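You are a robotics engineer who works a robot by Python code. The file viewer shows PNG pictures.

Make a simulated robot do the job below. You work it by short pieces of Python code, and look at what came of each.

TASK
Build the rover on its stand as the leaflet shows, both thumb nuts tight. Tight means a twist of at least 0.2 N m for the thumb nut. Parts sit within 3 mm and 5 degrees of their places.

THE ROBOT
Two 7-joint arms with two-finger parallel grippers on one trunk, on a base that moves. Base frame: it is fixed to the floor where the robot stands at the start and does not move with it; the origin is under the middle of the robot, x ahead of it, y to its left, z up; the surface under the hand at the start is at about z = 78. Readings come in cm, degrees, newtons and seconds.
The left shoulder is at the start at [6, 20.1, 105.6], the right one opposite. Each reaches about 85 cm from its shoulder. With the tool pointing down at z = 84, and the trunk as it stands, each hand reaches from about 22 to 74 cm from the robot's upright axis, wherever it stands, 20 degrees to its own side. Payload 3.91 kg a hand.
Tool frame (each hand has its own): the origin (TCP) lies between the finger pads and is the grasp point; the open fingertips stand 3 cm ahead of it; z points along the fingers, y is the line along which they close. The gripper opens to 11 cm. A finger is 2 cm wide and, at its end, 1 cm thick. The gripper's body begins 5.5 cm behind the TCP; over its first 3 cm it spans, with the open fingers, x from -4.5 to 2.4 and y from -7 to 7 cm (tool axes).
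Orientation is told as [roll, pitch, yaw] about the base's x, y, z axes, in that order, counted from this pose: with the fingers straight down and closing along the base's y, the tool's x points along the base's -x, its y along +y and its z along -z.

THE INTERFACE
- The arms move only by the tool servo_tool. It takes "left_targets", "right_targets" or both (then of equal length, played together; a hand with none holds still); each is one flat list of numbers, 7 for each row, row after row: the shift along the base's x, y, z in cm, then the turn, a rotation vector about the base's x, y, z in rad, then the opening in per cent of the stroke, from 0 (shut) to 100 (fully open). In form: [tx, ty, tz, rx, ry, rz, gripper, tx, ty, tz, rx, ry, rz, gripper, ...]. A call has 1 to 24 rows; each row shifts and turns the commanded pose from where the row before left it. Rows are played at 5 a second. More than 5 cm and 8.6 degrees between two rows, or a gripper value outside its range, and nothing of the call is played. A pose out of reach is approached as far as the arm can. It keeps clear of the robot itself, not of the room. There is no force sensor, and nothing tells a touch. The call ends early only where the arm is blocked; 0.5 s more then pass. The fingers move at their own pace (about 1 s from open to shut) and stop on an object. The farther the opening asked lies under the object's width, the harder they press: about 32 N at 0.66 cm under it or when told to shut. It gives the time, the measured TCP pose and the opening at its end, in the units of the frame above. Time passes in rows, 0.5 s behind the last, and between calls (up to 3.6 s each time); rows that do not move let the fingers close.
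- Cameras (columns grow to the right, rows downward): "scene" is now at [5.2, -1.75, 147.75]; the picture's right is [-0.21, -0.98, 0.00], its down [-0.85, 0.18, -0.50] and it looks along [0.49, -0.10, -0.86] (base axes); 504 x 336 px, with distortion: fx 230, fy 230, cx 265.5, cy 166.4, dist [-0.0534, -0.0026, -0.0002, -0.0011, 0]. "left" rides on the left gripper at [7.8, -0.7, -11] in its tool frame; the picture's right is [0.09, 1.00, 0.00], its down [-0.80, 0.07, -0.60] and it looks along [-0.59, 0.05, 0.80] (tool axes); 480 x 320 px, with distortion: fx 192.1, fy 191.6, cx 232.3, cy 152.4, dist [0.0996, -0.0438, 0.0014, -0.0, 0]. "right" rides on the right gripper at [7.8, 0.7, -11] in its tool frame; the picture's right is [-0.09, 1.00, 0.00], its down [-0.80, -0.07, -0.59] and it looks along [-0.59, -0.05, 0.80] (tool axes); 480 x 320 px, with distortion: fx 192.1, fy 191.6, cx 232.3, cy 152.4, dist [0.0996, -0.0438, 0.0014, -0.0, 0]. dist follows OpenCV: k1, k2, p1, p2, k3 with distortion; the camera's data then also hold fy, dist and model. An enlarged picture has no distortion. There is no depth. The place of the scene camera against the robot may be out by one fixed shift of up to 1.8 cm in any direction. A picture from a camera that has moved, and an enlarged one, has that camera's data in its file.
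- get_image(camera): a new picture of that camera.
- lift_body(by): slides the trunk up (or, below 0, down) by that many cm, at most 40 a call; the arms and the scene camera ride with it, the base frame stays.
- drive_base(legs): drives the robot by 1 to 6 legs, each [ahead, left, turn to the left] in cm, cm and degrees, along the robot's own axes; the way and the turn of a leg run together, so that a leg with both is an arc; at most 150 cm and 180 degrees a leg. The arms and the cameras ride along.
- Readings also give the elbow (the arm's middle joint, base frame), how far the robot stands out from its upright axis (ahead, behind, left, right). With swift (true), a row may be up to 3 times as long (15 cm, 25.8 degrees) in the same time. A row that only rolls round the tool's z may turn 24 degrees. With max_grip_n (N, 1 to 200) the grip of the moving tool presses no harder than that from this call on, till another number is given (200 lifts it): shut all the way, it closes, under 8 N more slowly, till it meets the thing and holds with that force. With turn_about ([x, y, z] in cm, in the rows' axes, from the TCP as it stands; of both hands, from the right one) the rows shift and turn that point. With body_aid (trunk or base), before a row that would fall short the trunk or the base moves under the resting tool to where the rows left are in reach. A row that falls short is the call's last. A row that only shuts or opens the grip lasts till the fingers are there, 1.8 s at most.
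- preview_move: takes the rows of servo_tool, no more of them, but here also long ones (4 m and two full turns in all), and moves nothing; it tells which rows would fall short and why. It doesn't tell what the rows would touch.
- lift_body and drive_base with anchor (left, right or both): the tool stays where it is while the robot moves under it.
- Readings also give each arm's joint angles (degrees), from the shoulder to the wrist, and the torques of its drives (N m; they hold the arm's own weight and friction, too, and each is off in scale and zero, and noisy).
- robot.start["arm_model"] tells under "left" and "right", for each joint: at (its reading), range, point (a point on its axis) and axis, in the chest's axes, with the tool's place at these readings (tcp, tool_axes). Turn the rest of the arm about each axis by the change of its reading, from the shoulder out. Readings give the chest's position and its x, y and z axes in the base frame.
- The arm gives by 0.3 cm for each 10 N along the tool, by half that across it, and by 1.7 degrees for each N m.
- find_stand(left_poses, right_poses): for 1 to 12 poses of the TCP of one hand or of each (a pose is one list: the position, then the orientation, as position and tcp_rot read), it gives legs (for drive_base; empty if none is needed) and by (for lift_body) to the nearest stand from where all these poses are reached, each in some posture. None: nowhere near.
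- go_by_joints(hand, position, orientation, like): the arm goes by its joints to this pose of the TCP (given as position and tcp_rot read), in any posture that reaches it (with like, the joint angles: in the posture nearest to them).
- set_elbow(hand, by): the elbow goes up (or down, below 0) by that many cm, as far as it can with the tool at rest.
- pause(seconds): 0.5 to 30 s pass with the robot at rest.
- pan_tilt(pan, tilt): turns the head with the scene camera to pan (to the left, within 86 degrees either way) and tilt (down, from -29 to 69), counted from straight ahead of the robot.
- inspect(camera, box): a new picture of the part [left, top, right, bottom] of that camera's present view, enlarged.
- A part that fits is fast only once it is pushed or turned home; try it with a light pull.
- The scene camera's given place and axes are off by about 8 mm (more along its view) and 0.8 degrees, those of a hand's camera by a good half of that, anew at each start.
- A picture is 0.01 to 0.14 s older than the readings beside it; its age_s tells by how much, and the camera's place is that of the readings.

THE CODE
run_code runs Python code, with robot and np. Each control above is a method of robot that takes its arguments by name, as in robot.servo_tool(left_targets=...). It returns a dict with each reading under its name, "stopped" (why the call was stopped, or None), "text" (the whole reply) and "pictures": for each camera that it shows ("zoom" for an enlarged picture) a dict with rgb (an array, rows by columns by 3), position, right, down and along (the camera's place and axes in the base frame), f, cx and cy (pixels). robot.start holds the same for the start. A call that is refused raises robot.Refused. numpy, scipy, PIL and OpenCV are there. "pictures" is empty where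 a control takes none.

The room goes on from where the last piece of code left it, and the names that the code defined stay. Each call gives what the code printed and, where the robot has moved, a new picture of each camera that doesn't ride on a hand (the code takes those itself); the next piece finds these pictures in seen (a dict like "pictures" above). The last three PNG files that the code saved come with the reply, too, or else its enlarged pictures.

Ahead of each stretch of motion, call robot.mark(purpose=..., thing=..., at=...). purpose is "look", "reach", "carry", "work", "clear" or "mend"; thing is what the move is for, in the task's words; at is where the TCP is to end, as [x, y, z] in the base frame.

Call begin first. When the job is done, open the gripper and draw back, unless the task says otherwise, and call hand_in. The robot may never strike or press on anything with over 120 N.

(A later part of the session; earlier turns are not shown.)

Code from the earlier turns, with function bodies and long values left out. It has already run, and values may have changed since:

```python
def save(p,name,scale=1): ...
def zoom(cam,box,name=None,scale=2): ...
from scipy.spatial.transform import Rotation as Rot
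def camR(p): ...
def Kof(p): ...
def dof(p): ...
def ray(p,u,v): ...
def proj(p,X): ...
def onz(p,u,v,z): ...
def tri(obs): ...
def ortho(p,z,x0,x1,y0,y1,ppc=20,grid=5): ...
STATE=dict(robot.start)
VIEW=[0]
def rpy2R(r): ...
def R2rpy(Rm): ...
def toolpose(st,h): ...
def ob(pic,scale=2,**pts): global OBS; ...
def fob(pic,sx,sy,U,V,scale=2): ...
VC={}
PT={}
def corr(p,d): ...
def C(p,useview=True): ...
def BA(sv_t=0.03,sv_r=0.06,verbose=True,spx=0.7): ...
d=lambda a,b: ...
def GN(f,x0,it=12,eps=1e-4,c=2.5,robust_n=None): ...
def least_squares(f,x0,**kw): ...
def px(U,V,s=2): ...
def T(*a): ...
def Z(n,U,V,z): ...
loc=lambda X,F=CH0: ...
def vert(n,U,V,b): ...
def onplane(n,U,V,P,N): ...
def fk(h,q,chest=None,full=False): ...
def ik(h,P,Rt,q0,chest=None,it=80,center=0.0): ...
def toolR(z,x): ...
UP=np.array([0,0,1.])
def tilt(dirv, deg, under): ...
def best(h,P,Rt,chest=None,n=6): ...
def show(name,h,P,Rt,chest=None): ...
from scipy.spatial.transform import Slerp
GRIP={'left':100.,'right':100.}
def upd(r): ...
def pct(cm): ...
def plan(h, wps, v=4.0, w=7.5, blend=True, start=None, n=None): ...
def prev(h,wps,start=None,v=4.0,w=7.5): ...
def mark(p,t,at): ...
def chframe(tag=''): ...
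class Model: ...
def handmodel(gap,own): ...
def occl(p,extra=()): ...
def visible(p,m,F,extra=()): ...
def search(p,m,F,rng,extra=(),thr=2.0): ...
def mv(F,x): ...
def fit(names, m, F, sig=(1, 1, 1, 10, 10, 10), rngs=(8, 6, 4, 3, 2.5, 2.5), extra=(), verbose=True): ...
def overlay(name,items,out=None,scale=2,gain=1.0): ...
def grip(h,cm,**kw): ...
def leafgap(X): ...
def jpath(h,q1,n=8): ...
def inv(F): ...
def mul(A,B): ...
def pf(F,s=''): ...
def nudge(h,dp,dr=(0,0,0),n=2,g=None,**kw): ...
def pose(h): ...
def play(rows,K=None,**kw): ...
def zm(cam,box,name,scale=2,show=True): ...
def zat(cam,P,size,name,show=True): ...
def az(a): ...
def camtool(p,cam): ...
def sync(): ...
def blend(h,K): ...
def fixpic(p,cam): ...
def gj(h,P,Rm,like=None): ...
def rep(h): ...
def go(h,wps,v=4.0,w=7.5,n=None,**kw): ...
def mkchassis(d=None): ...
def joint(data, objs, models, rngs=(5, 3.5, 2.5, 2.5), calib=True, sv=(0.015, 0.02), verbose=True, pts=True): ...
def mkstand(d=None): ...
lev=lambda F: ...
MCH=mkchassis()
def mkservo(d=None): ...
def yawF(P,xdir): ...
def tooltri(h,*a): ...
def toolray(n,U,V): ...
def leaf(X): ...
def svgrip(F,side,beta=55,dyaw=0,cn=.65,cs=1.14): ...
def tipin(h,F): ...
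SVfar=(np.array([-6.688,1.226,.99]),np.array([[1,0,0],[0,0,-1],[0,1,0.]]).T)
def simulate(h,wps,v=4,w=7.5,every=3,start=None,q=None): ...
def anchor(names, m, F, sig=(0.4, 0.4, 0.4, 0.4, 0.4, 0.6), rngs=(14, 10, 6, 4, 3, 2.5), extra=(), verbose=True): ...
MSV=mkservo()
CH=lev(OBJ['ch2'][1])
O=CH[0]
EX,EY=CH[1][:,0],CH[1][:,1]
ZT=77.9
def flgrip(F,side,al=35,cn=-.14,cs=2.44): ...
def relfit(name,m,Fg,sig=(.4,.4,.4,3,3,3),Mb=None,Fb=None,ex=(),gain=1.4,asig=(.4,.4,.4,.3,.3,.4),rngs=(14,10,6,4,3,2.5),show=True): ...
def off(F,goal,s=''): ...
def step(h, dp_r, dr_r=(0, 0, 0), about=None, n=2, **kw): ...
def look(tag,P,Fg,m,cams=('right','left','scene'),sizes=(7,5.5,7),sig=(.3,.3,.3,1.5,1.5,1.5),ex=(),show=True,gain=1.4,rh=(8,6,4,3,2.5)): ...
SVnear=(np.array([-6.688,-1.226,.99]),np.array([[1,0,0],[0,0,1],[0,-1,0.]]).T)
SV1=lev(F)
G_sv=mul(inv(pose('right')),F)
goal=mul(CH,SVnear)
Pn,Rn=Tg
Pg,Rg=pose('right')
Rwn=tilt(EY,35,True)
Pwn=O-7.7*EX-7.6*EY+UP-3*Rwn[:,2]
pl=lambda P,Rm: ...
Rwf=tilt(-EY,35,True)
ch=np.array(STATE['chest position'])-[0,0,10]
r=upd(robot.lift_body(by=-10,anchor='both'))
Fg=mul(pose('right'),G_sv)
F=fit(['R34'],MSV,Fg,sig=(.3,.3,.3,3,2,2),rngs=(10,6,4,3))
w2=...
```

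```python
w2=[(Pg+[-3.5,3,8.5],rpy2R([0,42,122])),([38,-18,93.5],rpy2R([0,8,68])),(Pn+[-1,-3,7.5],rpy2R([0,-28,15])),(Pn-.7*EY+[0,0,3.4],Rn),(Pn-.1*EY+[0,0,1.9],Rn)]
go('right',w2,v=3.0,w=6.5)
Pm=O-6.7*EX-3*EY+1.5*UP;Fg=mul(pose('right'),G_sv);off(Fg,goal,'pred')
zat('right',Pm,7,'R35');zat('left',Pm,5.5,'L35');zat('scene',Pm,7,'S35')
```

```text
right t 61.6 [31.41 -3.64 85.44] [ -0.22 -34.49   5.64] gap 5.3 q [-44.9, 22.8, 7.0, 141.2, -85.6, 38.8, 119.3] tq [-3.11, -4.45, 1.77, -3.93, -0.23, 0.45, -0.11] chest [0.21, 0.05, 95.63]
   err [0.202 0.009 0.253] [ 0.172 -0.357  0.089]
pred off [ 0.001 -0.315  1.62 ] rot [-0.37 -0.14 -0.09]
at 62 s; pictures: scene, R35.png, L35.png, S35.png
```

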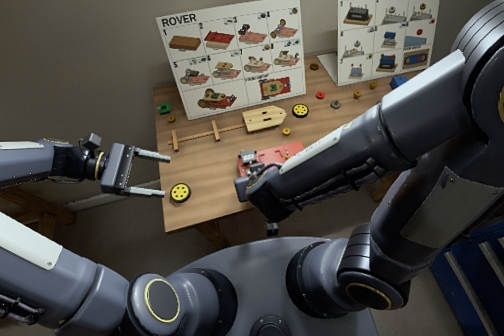

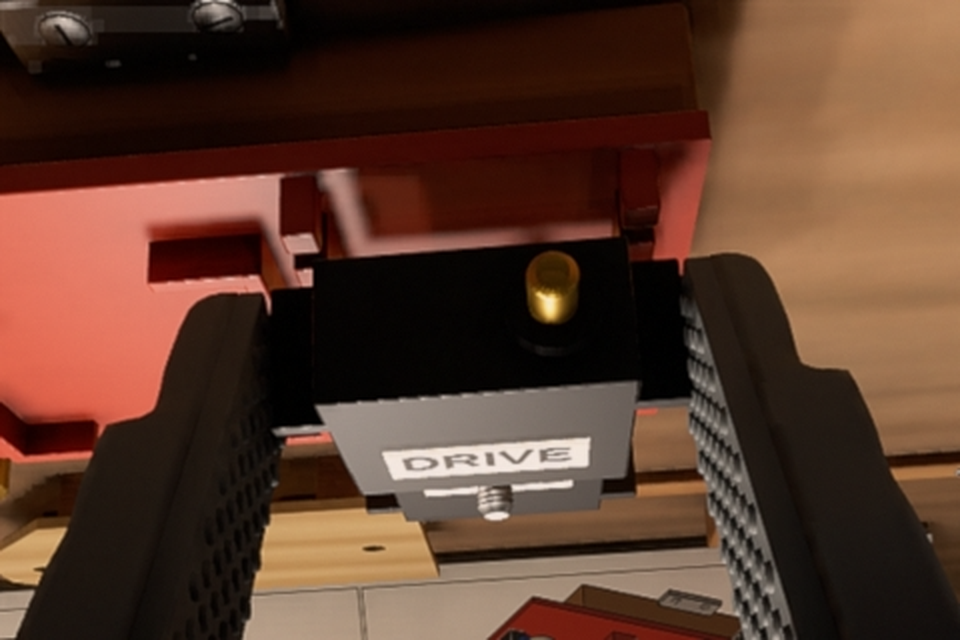

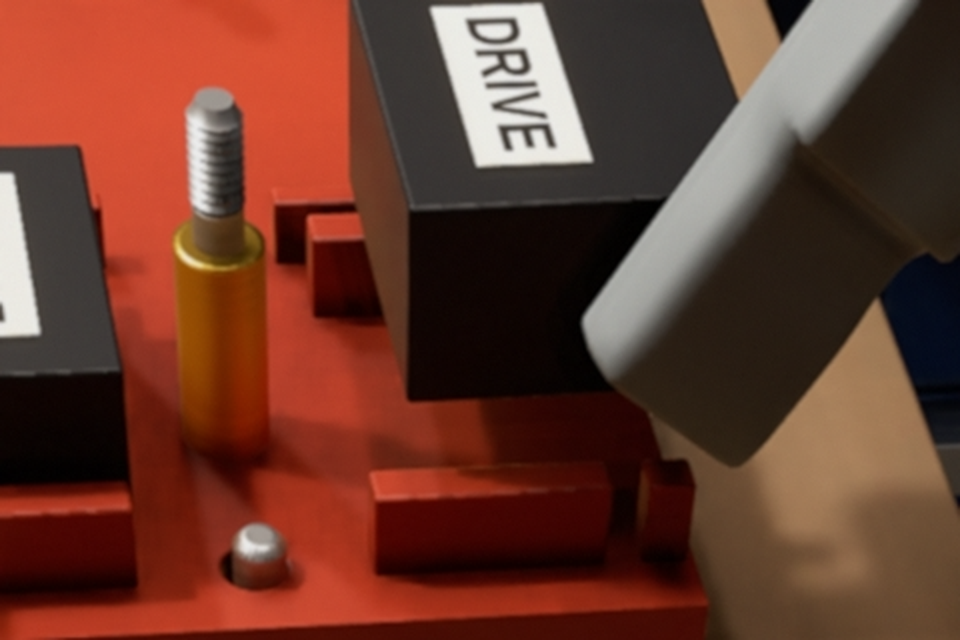

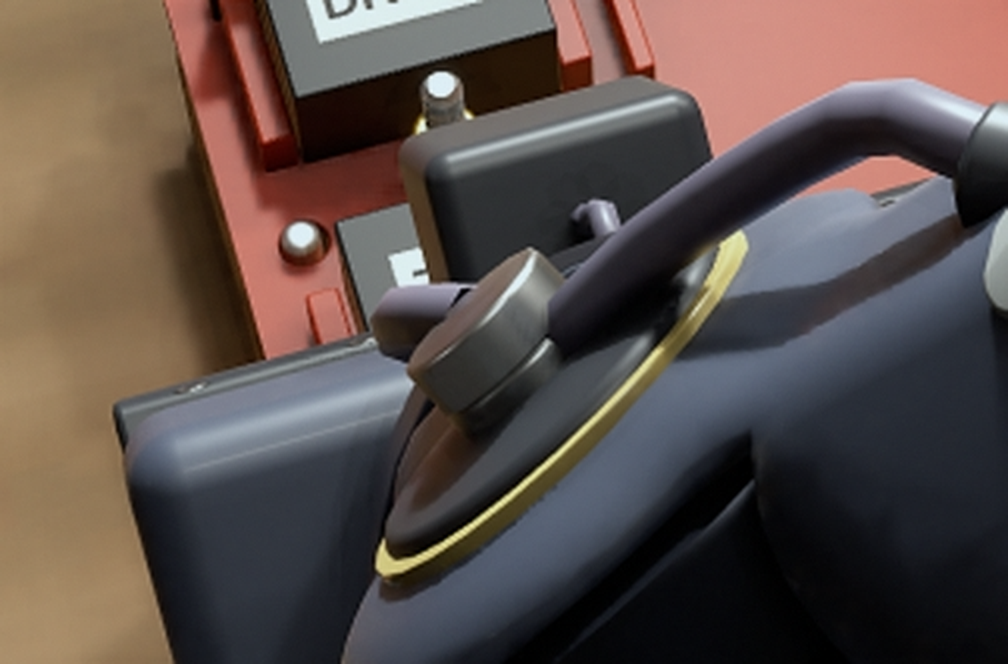

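```python
SVF=mul(CH,(SVfar[0]+[0,.05,.02],SVfar[1]));EXS=[(MSV,SVF)]
def look(tag,P,Fg,m,cams=('right','left'),sizes=(7,5.5),sig=(.3,.3,.3,1.5,1.5,1.5),ex=None,show=True,gain=1.4,rh=(8,6,4,3,2.5),own=None,Mb=None,Fb=None):
    names=[];ex=list(EXS if ex is None else ex);Mb=Mb or MCH;Fb=Fb or CH
    for c,s in zip(cams,sizes):
        n=c[0].upper()+tag;zat(c,P,s,n,show=False);names.append(n);VC.pop((c,VIEW[0]),None)
        q0=C(n)
        anchor([n],Mb,Fb,sig=(.3,.3,.3,.2,.2,.3) if c!='scene' else (.2,.2,.03,.03,.03,.1),extra=[(m,Fg)]+ex,rngs=(16,12,8,6,4,3,2.5) if c!='scene' else (5,4,3,2.5),verbose=False)
        print('  ',c,'view corr',VC[c,VIEW[0]])
        if c==own: q1=C(n);Fg=mul(mul((q1['position'],camR(q1)),inv((q0['position'],camR(q0)))),Fg)
    F=fit(names,m,Fg,sig=sig,rngs=rh,extra=[(Mb,Fb)]+ex)
    if show:
        for n in names: overlay(n,[(m,F),(Mb,Fb)]+ex,gain=gain)
    return F
F=look('35',Pm,Fg,MSV,own='right');dp,dr=off(F,goal)
```

```text
right view corr [-0.08  -0.08  -0.124 -0.075  0.279 -0.006]
   left view corr [-0.011  0.222 -0.087  0.025 -0.154 -0.004]
fit ['R35', 'L35'] n 788 med px 0.58 moved [-0.001  0.051  0.061  0.471  0.057  0.227] sd [0.005 0.004 0.003 0.096 0.094 0.099]
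 off [-0.023 -0.511  1.661] rot [ 0.19 -0.28  0.23]
at 62 s; pictures: R35.png, L35.png
```

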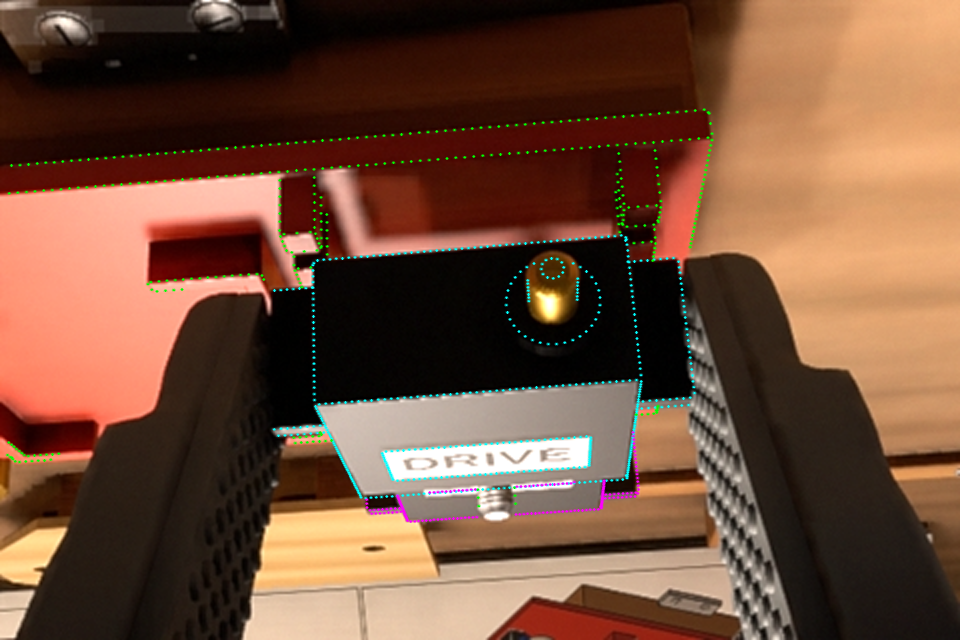

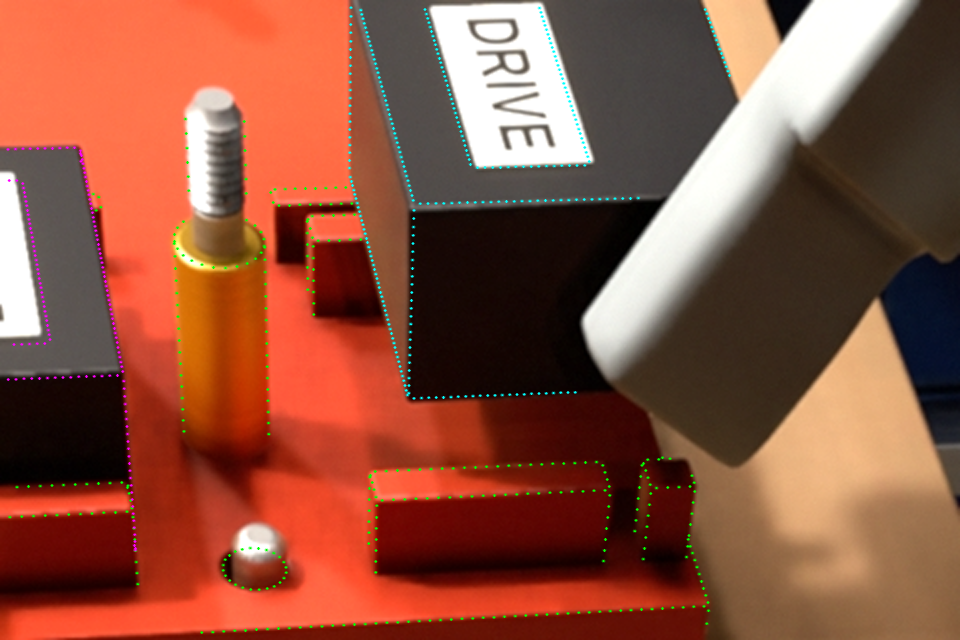

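```python
D=step('right',[-dp[0],-dp[1],1.15-dp[2]],[0,0,-dr[2]],about=F[0]+2*F[1][:,2])
F=look('36',Pm,mul(pose('right'),G_sv),MSV,own='right');dp,dr=off(F,goal)
```

```text
right t 62.4 [31.98 -3.6  84.96] [ -0.24 -34.56   5.69] gap 5.3 q [-44.2, 24.1, 6.2, 140.8, -88.2, 38.1, 120.7] tq [-2.5, -4.46, 1.32, -3.48, -0.31, 0.34, 0.0] chest [0.21, 0.05, 95.62]
   asked [ 0.015  0.511 -0.511] moved [ 0.02   0.576 -0.485] [ 0.066 -0.02   0.036]
   right view corr [-0.059 -0.006 -0.149  0.045  0.105  0.   ]
   left view corr [ 0.019  0.184 -0.089 -0.023 -0.169 -0.056]
fit ['R36', 'L36'] n 832 med px 0.58 moved [-0.     0.021  0.047  0.132  0.019  0.075] sd [0.005 0.004 0.003 0.095 0.088 0.086]
 off [0.033 0.065 1.189] rot [-0.21 -0.19  0.07]
at 62 s; pictures: scene, R36.png, L36.png
```

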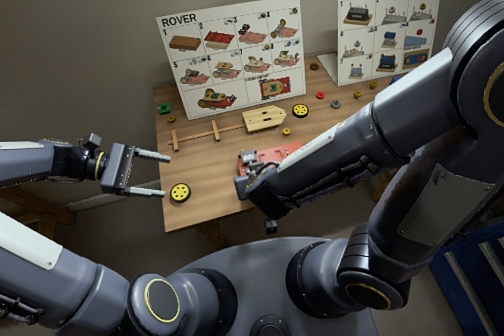

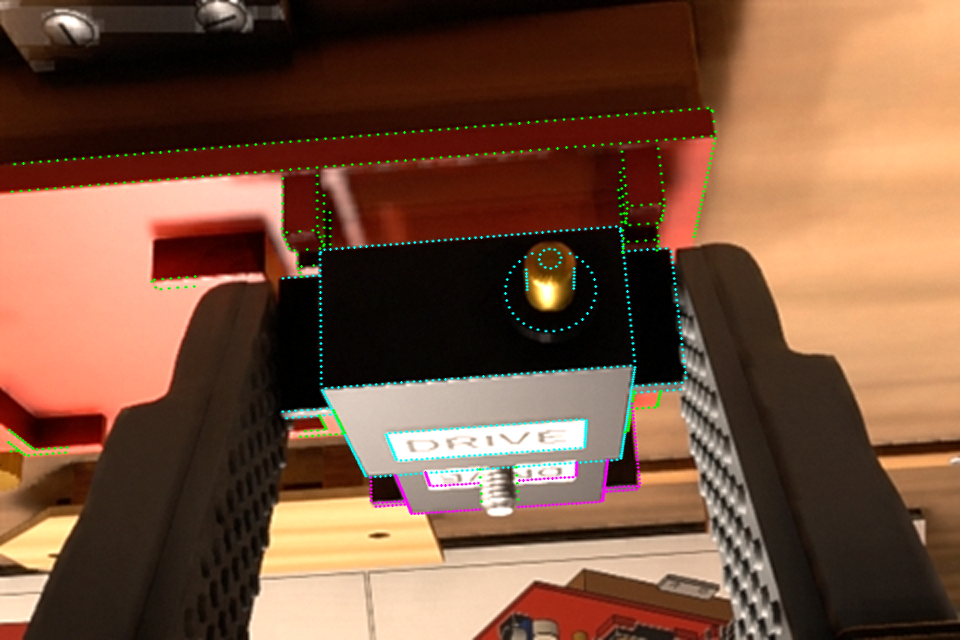

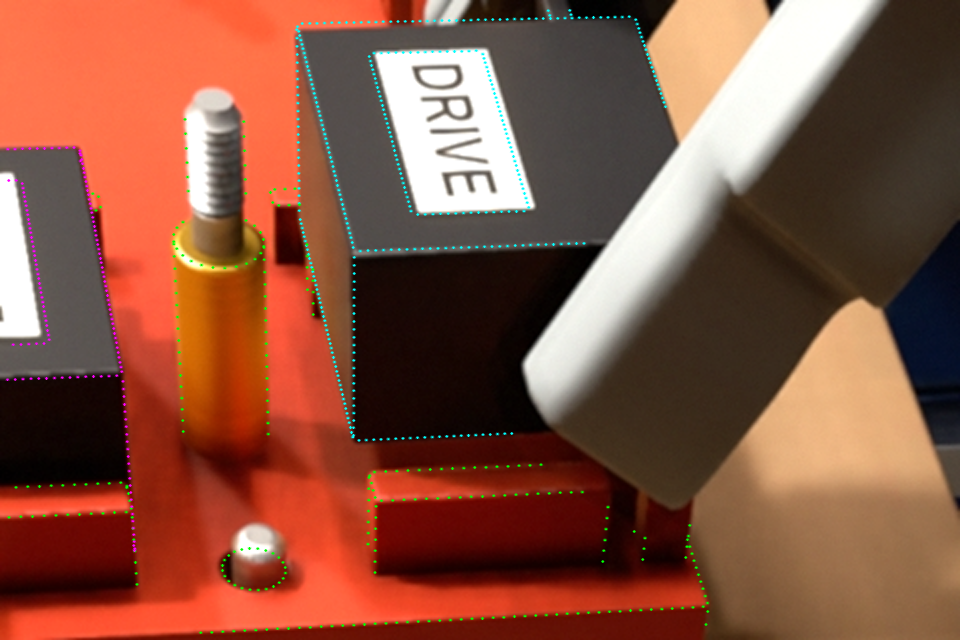

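```python
p0=pose('right')
play({'right':np.array([np.r_[-EY*.08-EX*.02-UP*.15,0,0,0,0],np.r_[-UP*.2,0,0,0,0],np.r_[-UP*.25,0,0,0,0]])});rep('right')
F=look('37',Pm,mul(pose('right'),G_sv),MSV,own='right');dp,dr=off(F,goal)
```

```text
right t 63.3 [31.91 -3.58 84.5 ] [ -0.31 -34.54   5.62] gap 5.3 q [-44.2, 25.3, 6.0, 141.0, -90.0, 38.0, 122.7] tq [-2.43, -5.09, 1.07, -3.85, -0.31, 0.48, -0.03] chest [0.21, 0.05, 95.63]
   right view corr [-0.055 -0.054 -0.014  0.04   0.212 -0.024]
   left view corr [ 0.018  0.243 -0.162  0.005 -0.168 -0.025]
fit ['R37', 'L37'] n 853 med px 0.68 moved [-0.009  0.053  0.108  0.232  0.26   0.031] sd [0.005 0.004 0.003 0.096 0.092 0.091]
 off [-0.029  0.051  0.68 ] rot [-0.12 -0.2   0.31]
at 63 s; pictures: scene, R37.png, L37.png
```

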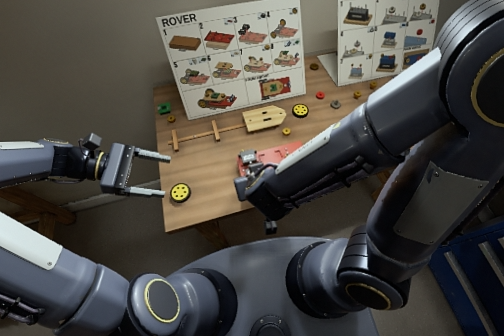

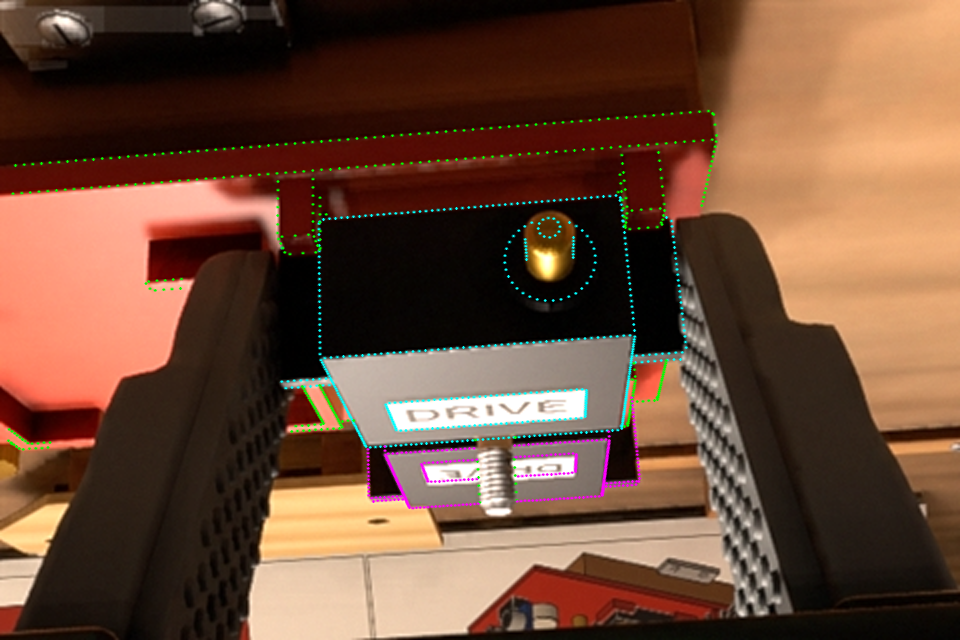

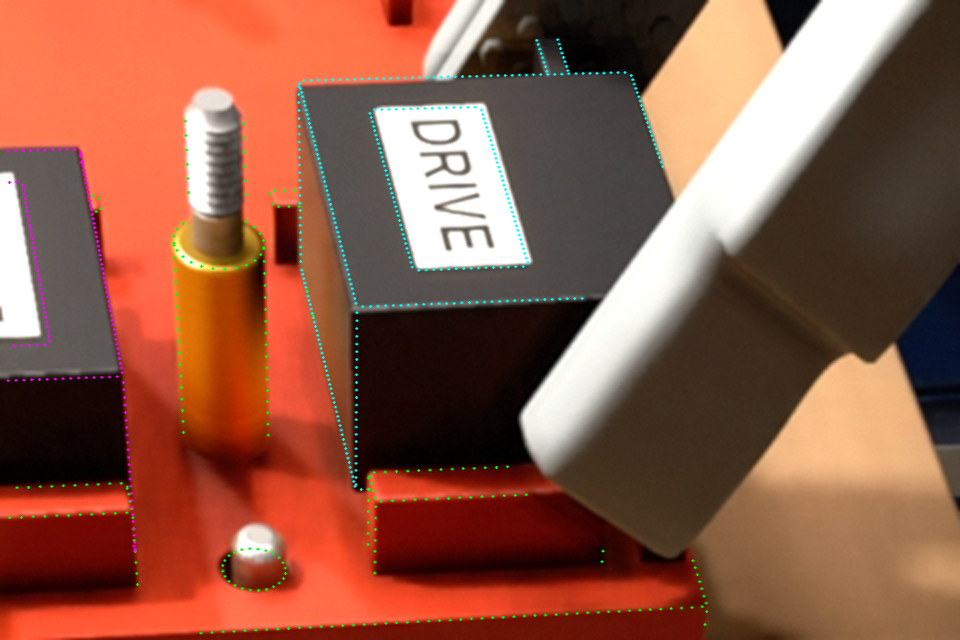

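```python
D=step('right',[0,-.03,-1.0],n=4)
F=look('38',Pm,mul(pose('right'),G_sv),MSV,own='right');dp,dr=off(F,goal)
```

```text
right t 64.5 [31.94 -3.47 83.81] [ -0.16 -35.27   5.55] gap 5.3 q [-44.4, 27.2, 5.8, 141.7, -94.4, 38.6, 127.8] tq [-1.41, -1.95, 0.74, -0.5, 0.34, -0.9, -0.12] chest [0.16, 0.04, 95.66]
   asked [ 0.   -0.03 -1.  ] moved [-0.107  0.037 -0.689] [0.733 0.13  0.021]
   right view corr [-0.101 -0.04  -0.122  0.058  0.047 -0.002]
   left view corr [ 0.034  0.231 -0.208 -0.028 -0.142 -0.089]
fit ['R38', 'L38'] n 831 med px 0.62 moved [ 0.017  0.044  0.087  0.214 -0.128  0.327] sd [0.005 0.005 0.003 0.098 0.09  0.09 ]
 off [-0.023  0.029  0.071] rot [ 0.56 -0.39 -0.22]
at 64 s; pictures: scene, R38.png, L38.png
```

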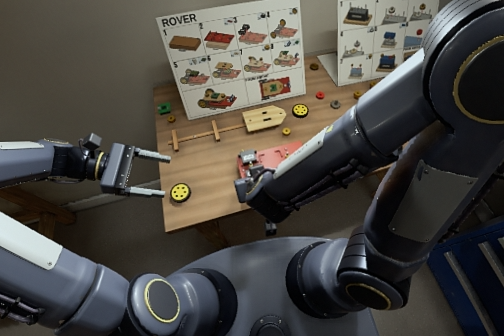

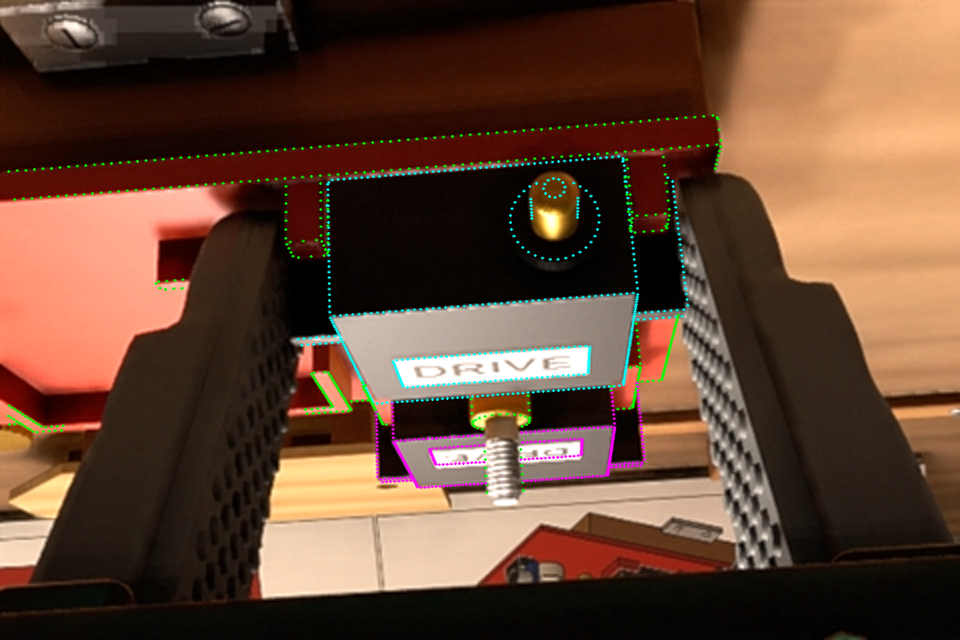

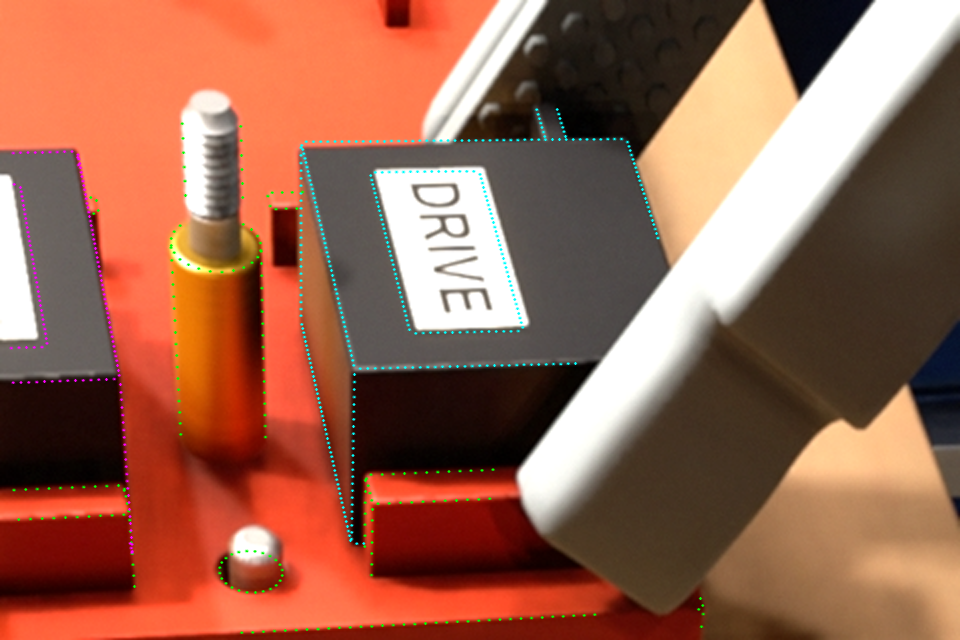

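```python
SVN=mul(CH,(SVnear[0]+[0,.03,.02],SVnear[1]));EXS=[(MSV,SVF),(MSV,SVN)]
PW=dict(r=2.65,t=1.15,ry=2.2,rd=1.4,dr=.31)
def mkwheel(d=None):
    g=type('o',(),d or PW);m=Model();m.step=.1
    m.cyls.append((np.zeros(3),g.r,0,g.t,2));m.circ([0,0,g.t],g.ry,n=120)
    for k in range(6): m.circ([g.rd*np.cos(k*np.pi/3),g.rd*np.sin(k*np.pi/3),g.t],g.dr,n=20)
    return m
MW=mkwheel()
dots=np.array([PT['w1'+k] for k in'abcdef']);c=dots.mean(0);print(c,np.linalg.norm(dots-c,axis=1))
W1=yawF([c[0],c[1],ZT],dots[0]-c)
def wgrip(Wc,a,beta=55,past=.15,low=.1):
    Rm=tilt(az(a),beta,False);corner=np.array([Wc[0],Wc[1],Wc[2]+low])+az(a)*past
    return corner-Rm@np.array([-.96,0,2.9]),Rm
Pg,Rg=wgrip(W1[0],0);print(Pg)
p0,Rr=pose('right')
wps=[(p0-1.5*Rr[:,2]+[0,0,2],None,6.4),(p0+[0,-1.5,7],rpy2R([0,-28,12])),([38,-15,94],rpy2R([0,0,70]),6.8),([46,-22,90],rpy2R([0,35,135])),(Pg-4*Rg[:,2]+[0,0,2.5],rpy2R([0,52,172])),(Pg-3*Rg[:,2]+[0,0,.8],Rg,6.8)]
q=simulate('right',wps+[(Pg,Rg)]);prev('right',wps+[(Pg,Rg)])
Rwf=tilt(-EY,35,True);Pwf=O-7.7*EX+7.8*EY+UP-3*Rwf[:,2]
sl=Slerp([0,1],Rot.from_matrix([Rg,Rwf]))
w3=[(Pg+[0,0,4],None),([51,-14,89],sl(.4).as_matrix()),(Pwf+[1.5,-1,3.5],sl(.95).as_matrix()),(Pwf,Rwf)]
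simulate('right',w3,start=(Pg,Rg),q=q);
```

```text
[ 57.227 -23.361  79.265] [1.411 1.407 1.394 1.414 1.405 1.404]
[ 55.552 -23.361  80.45 ]
0 [31.5 -3.5 85.3] [-45.  24.   6. 141. -89.  39. 122.] e 0.0 elbow [ 16. -21. 128.] minz 82.3 leaf 33.0
3 [32.7 -6.2 91.2] [-31.   8.  10. 133. -46.  38.  54.] e 0.0 elbow [ 10. -29. 128.] minz 87.9 leaf 32.8
6 [34.8 -9.7 92.3] [-20.   7.   9. 125. -28.  45.   6.] e 0.01 elbow [ 10. -30. 128.] minz 88.7 leaf 29.4
9 [ 36.9 -13.1  93.4] [-14.  11.   9. 115. -22.  59. -25.] e 0.0 elbow [ 12. -30. 127.] minz 90.1 leaf 26.5
12 [ 39.1 -16.   93.4] [-12.  15.   9. 109. -29.  67. -44.] e 0.0 elbow [ 15. -29. 127.] minz 90.1 leaf 24.4
15 [ 41.6 -18.1  92.2] [-13.  19.   9. 110. -42.  65. -55.] e 0.0 elbow [ 16. -29. 127.] minz 88.5 leaf 22.9
18 [ 44.  -20.3  91. ] [-13.  21.   7. 113. -57.  61. -65.] e 0.0 elbow [ 18. -28. 126.] minz 87.4 leaf 21.6
21 [ 46.6 -22.1  89.5] [-12.  22.   5. 118. -76.  52. -71.] e 0.0 elbow [ 18. -28. 126.] minz 86.5 leaf 20.0
24 [ 50.  -22.9  86.9] [  -7.   24.    0.  124. -111.   36.  -58.] e 0.01 elbow [ 20. -29. 125.] minz 84.0 leaf 18.4
27 [ 53.  -23.4  83.2] [  15.   32.   11.  124. -162.   35.  -39.] e 0.0 elbow [ 23. -34. 121.] minz 80.6 leaf 16.6
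29 [ 55.6 -23.4  80.4] [  23.   40.   19.  119. -162.   37.  -46.] e 0.0 elbow [ 26. -37. 117.] minz 77.9 leaf 13.2
every row is in reach
0 [ 55.6 -23.4  82. ] [  22.   37.   19.  119. -159.   35.  -47.] e 0.0 elbow [ 25. -37. 118.] minz 79.4 leaf 13.9
3 [ 53.6 -19.4  86.4] [ -8.  27.  -4. 115. -96.  17. -93.] e 0.0 elbow [ 21. -28. 125.] minz 83.3 leaf 16.6
6 [ 51.  -13.9  89. ] [  -4.   29.   14.  102.  -45.   46. -139.] e 0.01 elbow [ 22. -29. 124.] minz 85.7 leaf 15.6
9 [49.7 -8.9 88.4] [  -7.   41.   19.   85.  -33.   71. -146.] e 0.0 elbow [ 28. -26. 121.] minz 85.3 leaf 11.1
12 [48.4 -3.8 87.9] [ -11.   56.   21.   66.  -24.   94. -147.] e 0.0 elbow [ 33. -22. 115.] minz 84.7 leaf 7.3
15 [46.5 -1.2 84.2] [ -11.   65.   22.   60.  -21.  100. -146.] e 0.01 elbow [ 36. -19. 111.] minz 81.1 leaf 4.7
at 64 s; pictures: scene
```

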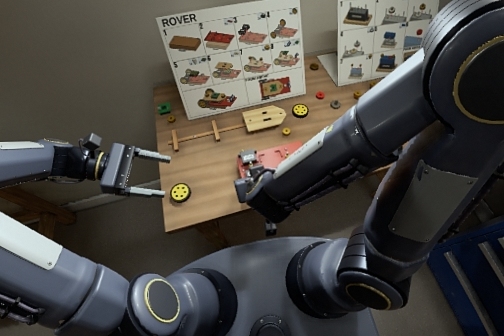

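```python
AZW=-6;Pg,Rg=wgrip(W1[0],AZW)
mark('clear','near servo',p0+[0,-1.5,7])
play({'right':np.array([np.r_[UP*.35,0,0,0,0],np.r_[np.zeros(6),pct(6.3)]])});rep('right')
wps=[(p0-1.5*Rr[:,2]+[0,0,2],None,6.4),(p0+[0,-1.5,7],rpy2R([0,-28,12])),([38,-15,94],rpy2R([0,0,70]),6.4),([46,-21,90],rpy2R([0,35,132])),(Pg-4*Rg[:,2]+[0,0,2.7],rpy2R([0,52,167])),(Pg-3*Rg[:,2]+[0,0,1.0],Rg,6.4)]
mark('reach','far wheel',Pg)
go('right',wps,v=4,w=8)
zat('right',W1[0]+UP,6.5,'R39',show=False)
F=fit(['R39'],MW,W1,sig=(.5,.5,.3,.2,.2,5),rngs=(16,12,8,6,4,3));pf(F);overlay('R39',[(MW,F)],gain=1.3)
zat('left',O-6.7*EX+UP,8,'L39');zat('scene',O-4*EX+UP,10,'S39')
```

```text
right t 65.3 [31.92 -3.33 83.84] [ -0.02 -34.8    5.44] gap 6.3 q [-44.2, 27.0, 5.9, 141.4, -93.2, 38.2, 126.5] tq [-2.32, -5.04, 1.33, -3.41, -0.16, 0.33, -0.11] chest [0.21, 0.05, 95.62]
right t 71.5 [ 53.06 -23.18  83.16] [ -0.2   54.83 173.92] gap 6.39 q [6.1, 31.9, 4.0, 124.8, -155.6, 37.9, -36.5] tq [-4.73, -8.31, 3.72, -2.85, -0.3, 0.88, -0.01] chest [0.25, 0.0, 95.63]
   err [0.06  0.251 0.011] [-0.135 -0.159 -0.09 ]
fit ['R39'] n 240 med px 0.53 moved [-0.435  0.227  0.708 -0.025 -0.032 -0.402] sd [0.017 0.006 0.031 0.186 0.186 0.262]
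 [ 56.761 -23.205  78.608] [-0.02 -0.03  8.65]
at 72 s; pictures: scene, R39.png, L39.png, S39.png
```

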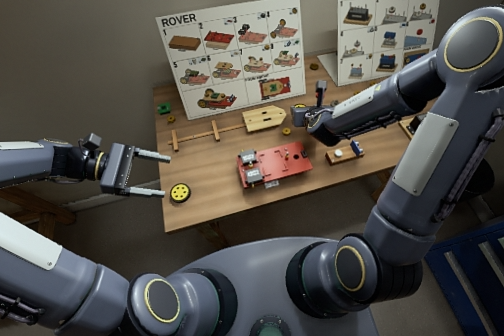

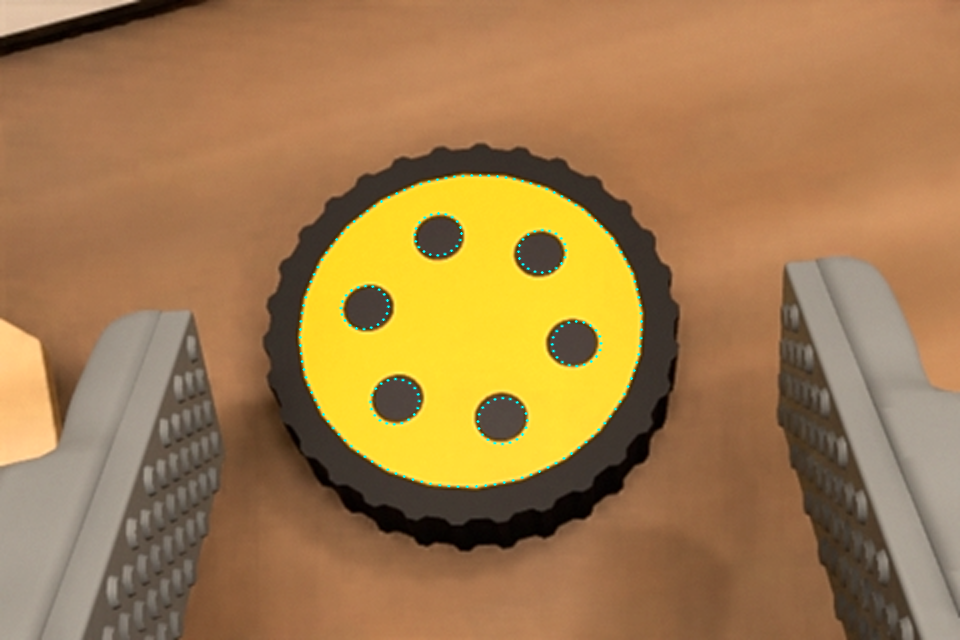

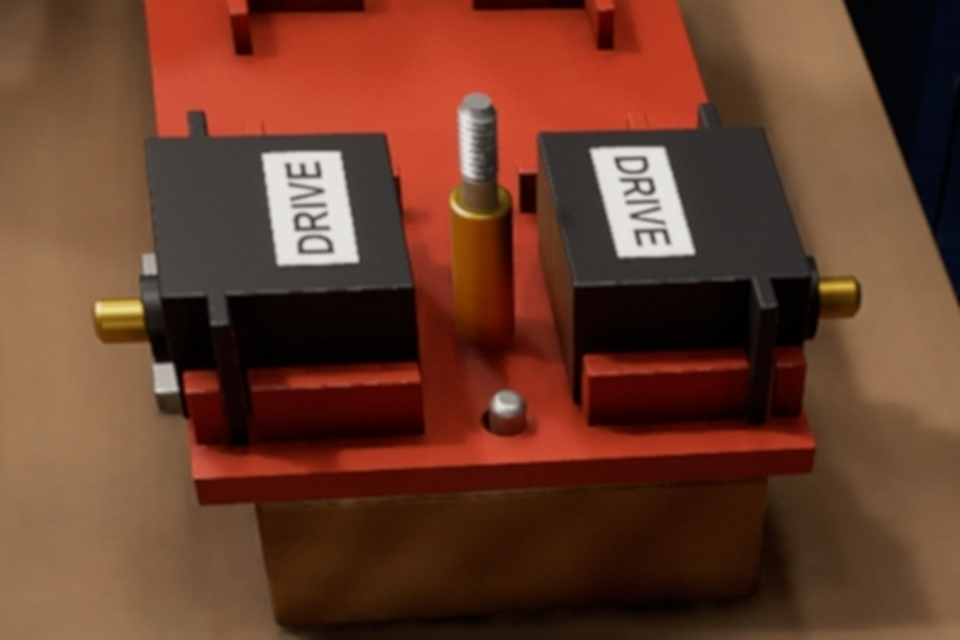

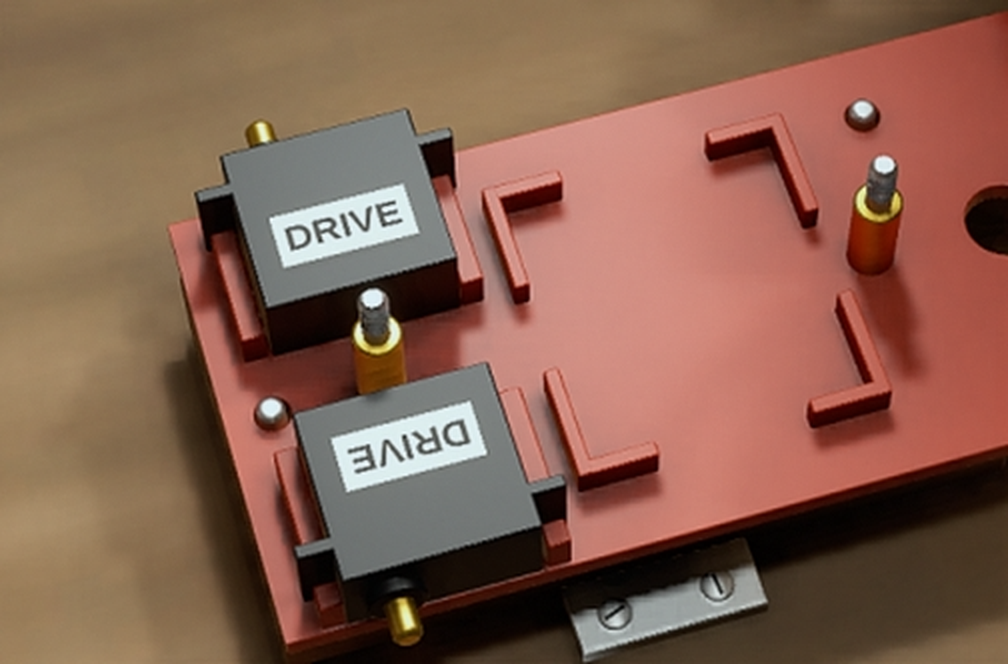

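```python
PW.update(ry=2.29,dr=.33,t=1.2);W1g=(np.array([57.2,-23.3,ZT]),W1[1])
for n in['S3','L2','R4']: pf(fit([n],mkwheel(),W1g,sig=(.5,.5,.01,.02,.02,3),rngs=(5,4,3),verbose=False),n)
pf(fit(['R39'],mkwheel(),W1g,sig=(.5,.5,.01,.02,.02,3),rngs=(20,14,8,5,4,3)),'R39')
anchor(['R39'],mkwheel(),W1g,sig=(.3,.3,.01,.02,.02,1),rngs=(20,14,8,5,4,3))
OB3={'w':['w',W1g,(1,1,1,.02,.02,5)]}
joint([('S3','w'),('L2','w'),('R4','w'),('R39','w')],OB3,{'w':[mkwheel,PW,dict(ry=.1,rd=.1,dr=.1)]},rngs=(6,4,3),calib=False,sv=(.06,.08))
MW=mkwheel();W1=OB3['w'][1];top=W1[0][2]+PW['t'];print('top',top)
for a in[(679,321),(264,347),(485,143),(468,526),(447,520),(672,340)]: X=Z('R39',*a,top);print('rim r',np.linalg.norm((X-W1[0])[:2]))
b=Z('R39',468,526,top);print('bottom',vert('R39',469,550,b))
print('table by servo base',SV1[0][2],'deck',PT['dk_FL'])
overlay('R39',[(MW,W1)],gain=1.3)
```

```text
S3 [ 57.273 -23.386  77.9  ] [-0.   -0.    8.66]
L2 [ 57.228 -23.493  77.902] [-0.   -0.    8.79]
R4 [ 57.259 -23.376  77.901] [-0.   -0.    8.76]
fit ['R39'] n 240 med px 0.25 moved [-0.1    0.117  0.004 -0.    -0.001 -0.381] sd [0.006 0.004 0.009 0.02  0.02  0.231]
R39 [ 57.083 -23.2    77.904] [-0.   -0.    8.67]
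fit ['R39'] n 240 med px 0.24 moved [-0.1    0.117  0.004 -0.    -0.001 -0.362] sd [0.006 0.004 0.009 0.02  0.02  0.225]
   scene 0 w 235 med px 0.08 [-0.016  0.017  0.    -0.043 -0.043 -0.001]
   left 0 w 240 med px 0.33 [ 0.009 -0.07   0.003  0.082  0.019  0.081]
   right 0 w 240 med px 0.25 [ 0.022  0.014  0.004 -0.019  0.033  0.002]
   right 39 w 240 med px 0.26 [ 0.032 -0.069 -0.03   0.044  0.017  0.003]
w [ 57.16  -23.252  77.931] [-0.   -0.    8.68]
w {'ry': 2.301, 'rd': 1.401, 'dr': 0.33}
top 79.13128701479482
rim r 2.787573121249402
rim r 2.775812237231425
rim r 2.7993068446445655
rim r 2.8294386657489397
rim r 2.756211277111769
rim r 2.702413559162017
bottom [ 54.357 -22.746  78.148]
table by servo base 77.8872306911648 deck [ 57.798 -17.716  79.835]
at 72 s; pictures: R39.png
```

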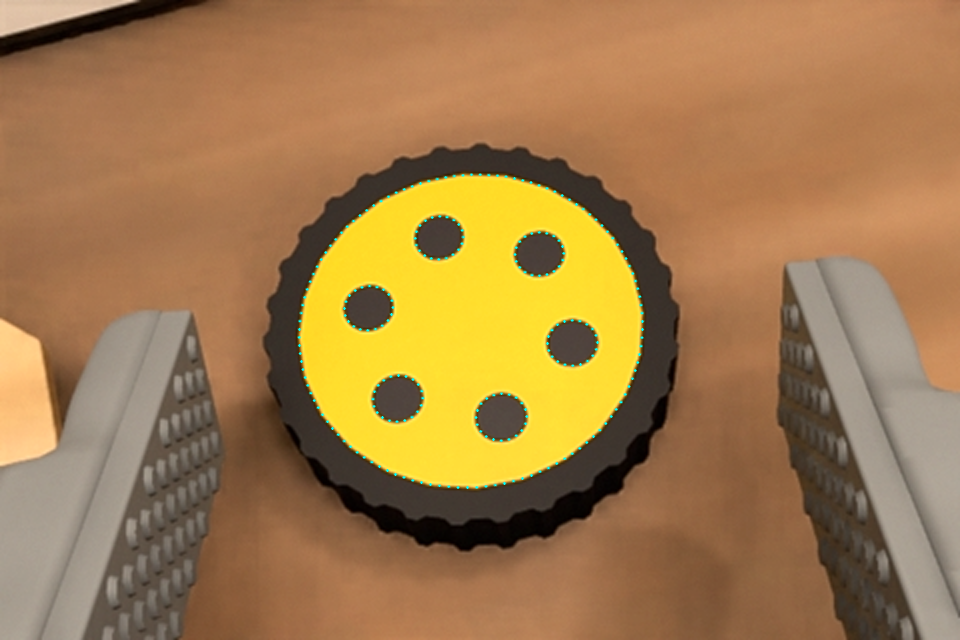

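```python
PW['r']=2.8;MW=mkwheel()
def tpose(h,name):
    # tool pose as the anchored view has it
    q=C(name);q0=C(name,False);return mul(mul((q['position'],camR(q)),inv((q0['position'],camR(q0)))),pose(h))
def corrected(h,name,P,Rm):
    return mul(mul(pose(h),inv(tpose(h,name))),(P,Rm))
Pg,Rg=corrected('right','R39',*wgrip(W1[0],AZW,low=.15))
go('right',[(Pg-1.2*Rg[:,2]+[0,0,.3],Rg),(Pg,Rg)],v=1.4)
zat('right',W1[0]+UP,5.5,'R40',show=False)
F=fit(['R40'],MW,W1,sig=(.5,.5,.3,.2,.2,2),rngs=(16,12,8,6,4,3));pf(F);overlay('R40',[(MW,F)],gain=1.3)
def tipw(h,F,a):
    Fw=yawF(F[0],az(a));G=mul(inv(Fw),pose(h));return [(G[0]+G[1]@np.array([x,0,2.9])).round(2) for x in(.96,-.96)]
print(tipw('right',F,AZW))
```

```text
right t 73.0 [ 55.62 -23.14  80.65] [ -0.14  54.97 173.98] gap 6.39 q [7.3, 38.4, 4.2, 119.6, -157.7, 39.1, -35.6] tq [-5.12, -8.98, 3.73, -2.65, -0.33, 0.9, 0.02] chest [0.26, 0.0, 95.62]
   err [-0.186  0.117 -0.172] [-0.06   0.023 -0.08 ]
fit ['R40'] n 240 med px 0.38 moved [ 0.066 -0.087  0.039 -0.034 -0.02  -0.067] sd [0.011 0.005 0.022 0.183 0.183 0.208]
 [ 57.238 -23.328  77.971] [-0.03 -0.02  8.61]
[array([1.3 , 0.02, 1.8 ]), array([0.19, 0.02, 0.23])]
at 73 s; pictures: scene, R40.png
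```

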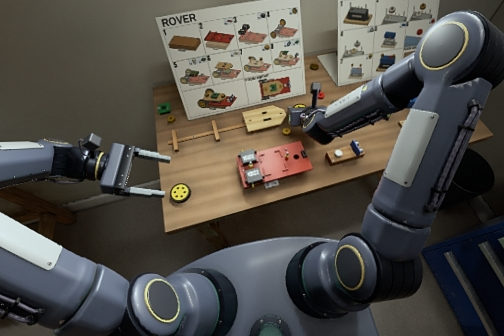

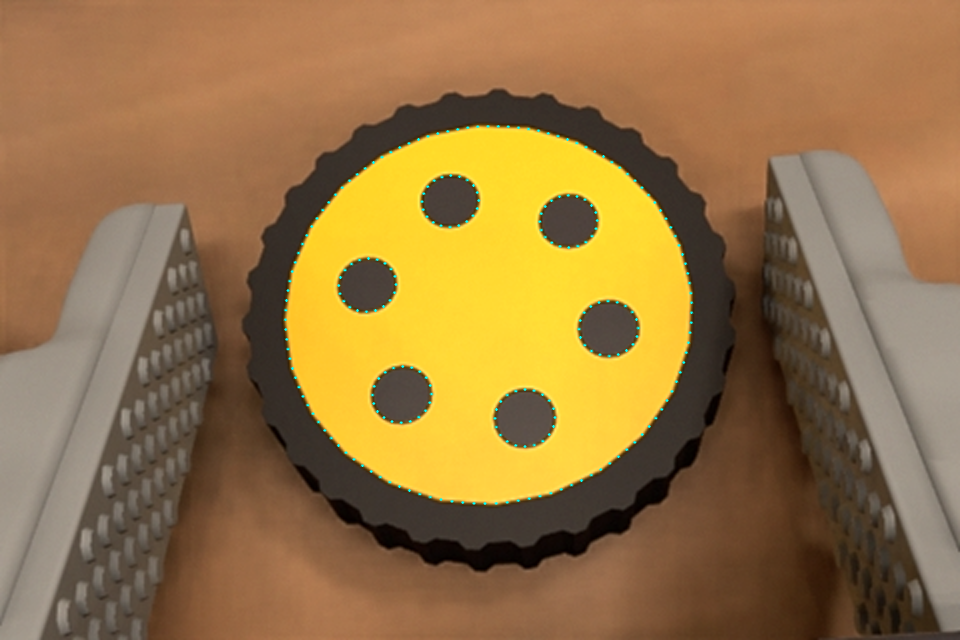

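```python
play({'right':np.array([np.r_[-UP*.16,0,0,0,GRIP['right']],np.r_[np.zeros(6),0]])});rep('right')
zat('right',W1[0]+UP,5.5,'R41',show=False)
F=fit(['R41'],MW,F,sig=(.5,.5,.3,3,3,2),rngs=(12,8,6,4,3));print(tipw('right',F,AZW));G_w=mul(inv(pose('right')),F);pf(G_w,'in tool')
p0,Rr=pose('right')
mark('carry','far wheel',Pwf)
go('right',[(p0+[0,0,2.5],None)],v=1.5)
Fg=mul(pose('right'),G_w);zat('right',Fg[0]+UP,5.5,'R42',show=False)
F=fit(['R42'],MW,Fg,sig=(.5,.5,.3,3,3,2),rngs=(12,8,6,4,3));G_w=mul(inv(pose('right')),F);pf(G_w,'in tool');overlay('R42',[(MW,F)],gain=1.3)
```

```text
right t 74.3 [ 55.53 -23.15  80.3 ] [  0.09  55.24 174.23] gap 5.43 q [7.5, 38.9, 4.3, 119.8, -158.3, 40.1, -35.3] tq [-5.13, -8.45, 3.15, -2.04, -0.14, 0.31, -0.07] chest [0.25, 0.0, 95.63]
fit ['R41'] n 240 med px 0.36 moved [-0.031  0.02  -0.185 -0.314 -0.309 -0.1  ] sd [0.02  0.009 0.031 0.453 0.453 0.225]
[array([ 1.25, -0.01,  1.65]), array([ 0.16, -0.01,  0.07])]
in tool [-1.108 -0.012  2.813] [-160.79  -52.41  -23.99]
right t 75.4 [ 55.35 -23.07  82.93] [  0.12  55.21 174.38] gap 5.43 q [5.5, 34.5, 3.6, 120.2, -154.5, 36.5, -37.8] tq [-5.5, -8.98, 3.05, -3.22, -0.22, 0.75, -0.09] chest [0.25, 0.01, 95.62]
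   err [ 0.186 -0.087 -0.128] 
fit ['R42'] n 240 med px 0.38 moved [ 0.003  0.001 -0.007  0.043 -0.049  0.022] sd [0.019 0.009 0.03  0.445 0.447 0.223]
in tool [-1.111 -0.014  2.819] [-160.74  -52.36  -24.  ]
at 75 s; pictures: scene, R42.png
```

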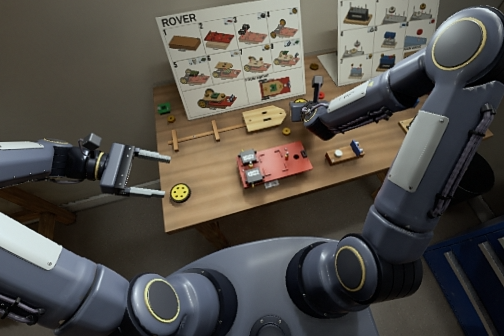

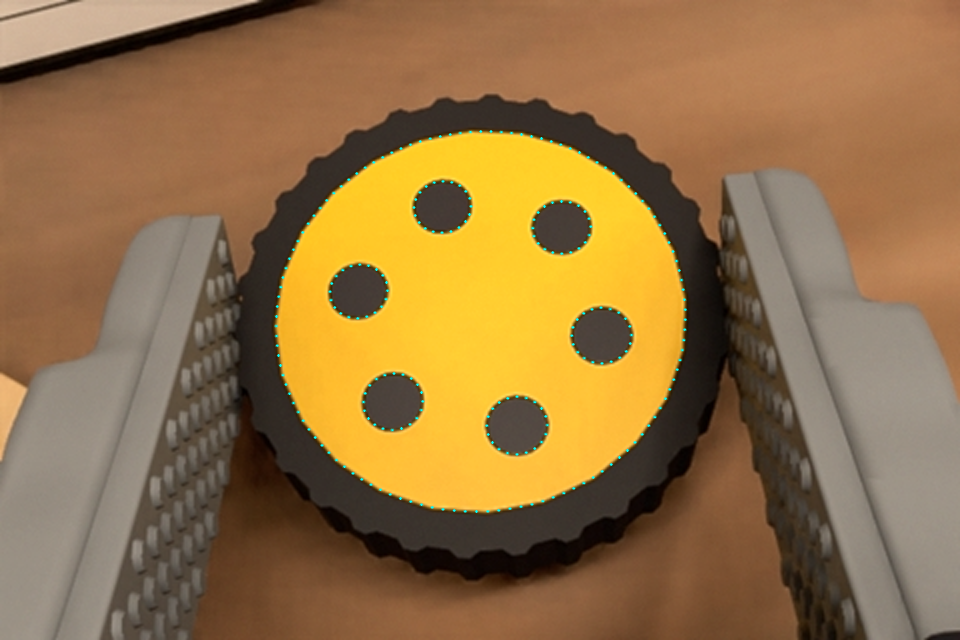

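```python
def wheel_target(G,side,Y,X=-7.69,Zs=.99,al=35):
    Rt=tilt(-side*EY,al,True);w=Rt@G[1][:,2];a=side*EY;v=np.cross(w,a)
    Rt=Rot.from_rotvec(v/np.linalg.norm(v)*np.arcsin(np.linalg.norm(v))).as_matrix()@Rt
    return O+X*EX+side*Y*EY+Zs*UP-Rt@G[0],Rt
Pt,Rt=wheel_target(G_w,1,7.2);print(Pt,R2rpy(Rt))
p0,Rr=pose('right');sl=Slerp([0,1],Rot.from_matrix([Rr,Rt]))
w3=[(p0+[-1,2,2.8],sl(.08).as_matrix()),([50.5,-13,88],sl(.45).as_matrix()),(Pt+[1.2,-1.5,3.2],sl(.93).as_matrix()),(Pt+.4*EY+[0,0,.8],Rt),(Pt,Rt)]
prev('right',w3)
go('right',w3,v=2.6,w=5.5)
Psh=O-7.69*EX+6.5*EY+UP
zat('right',Psh,7.5,'R43');zat('left',Psh,5.5,'L43');zat('scene',Psh,7,'S43')
```

```text
[46.701 -1.176 83.372] [   0.     -35.206 -174.542]
every row is in reach
right t 79.6 [46.86 -1.2  83.51] [   0.16  -35.14 -175.05] gap 5.43 q [-14.3, 64.4, 14.9, 60.3, -16.2, 98.4, -148.9] tq [-6.71, -13.03, 4.38, -4.31, 0.21, 0.52, -0.04] chest [0.21, 0.08, 95.56]
   err [-0.16   0.024 -0.141] [0.126 0.08  0.416]
at 80 s; pictures: scene, R43.png, L43.png, S43.png
```

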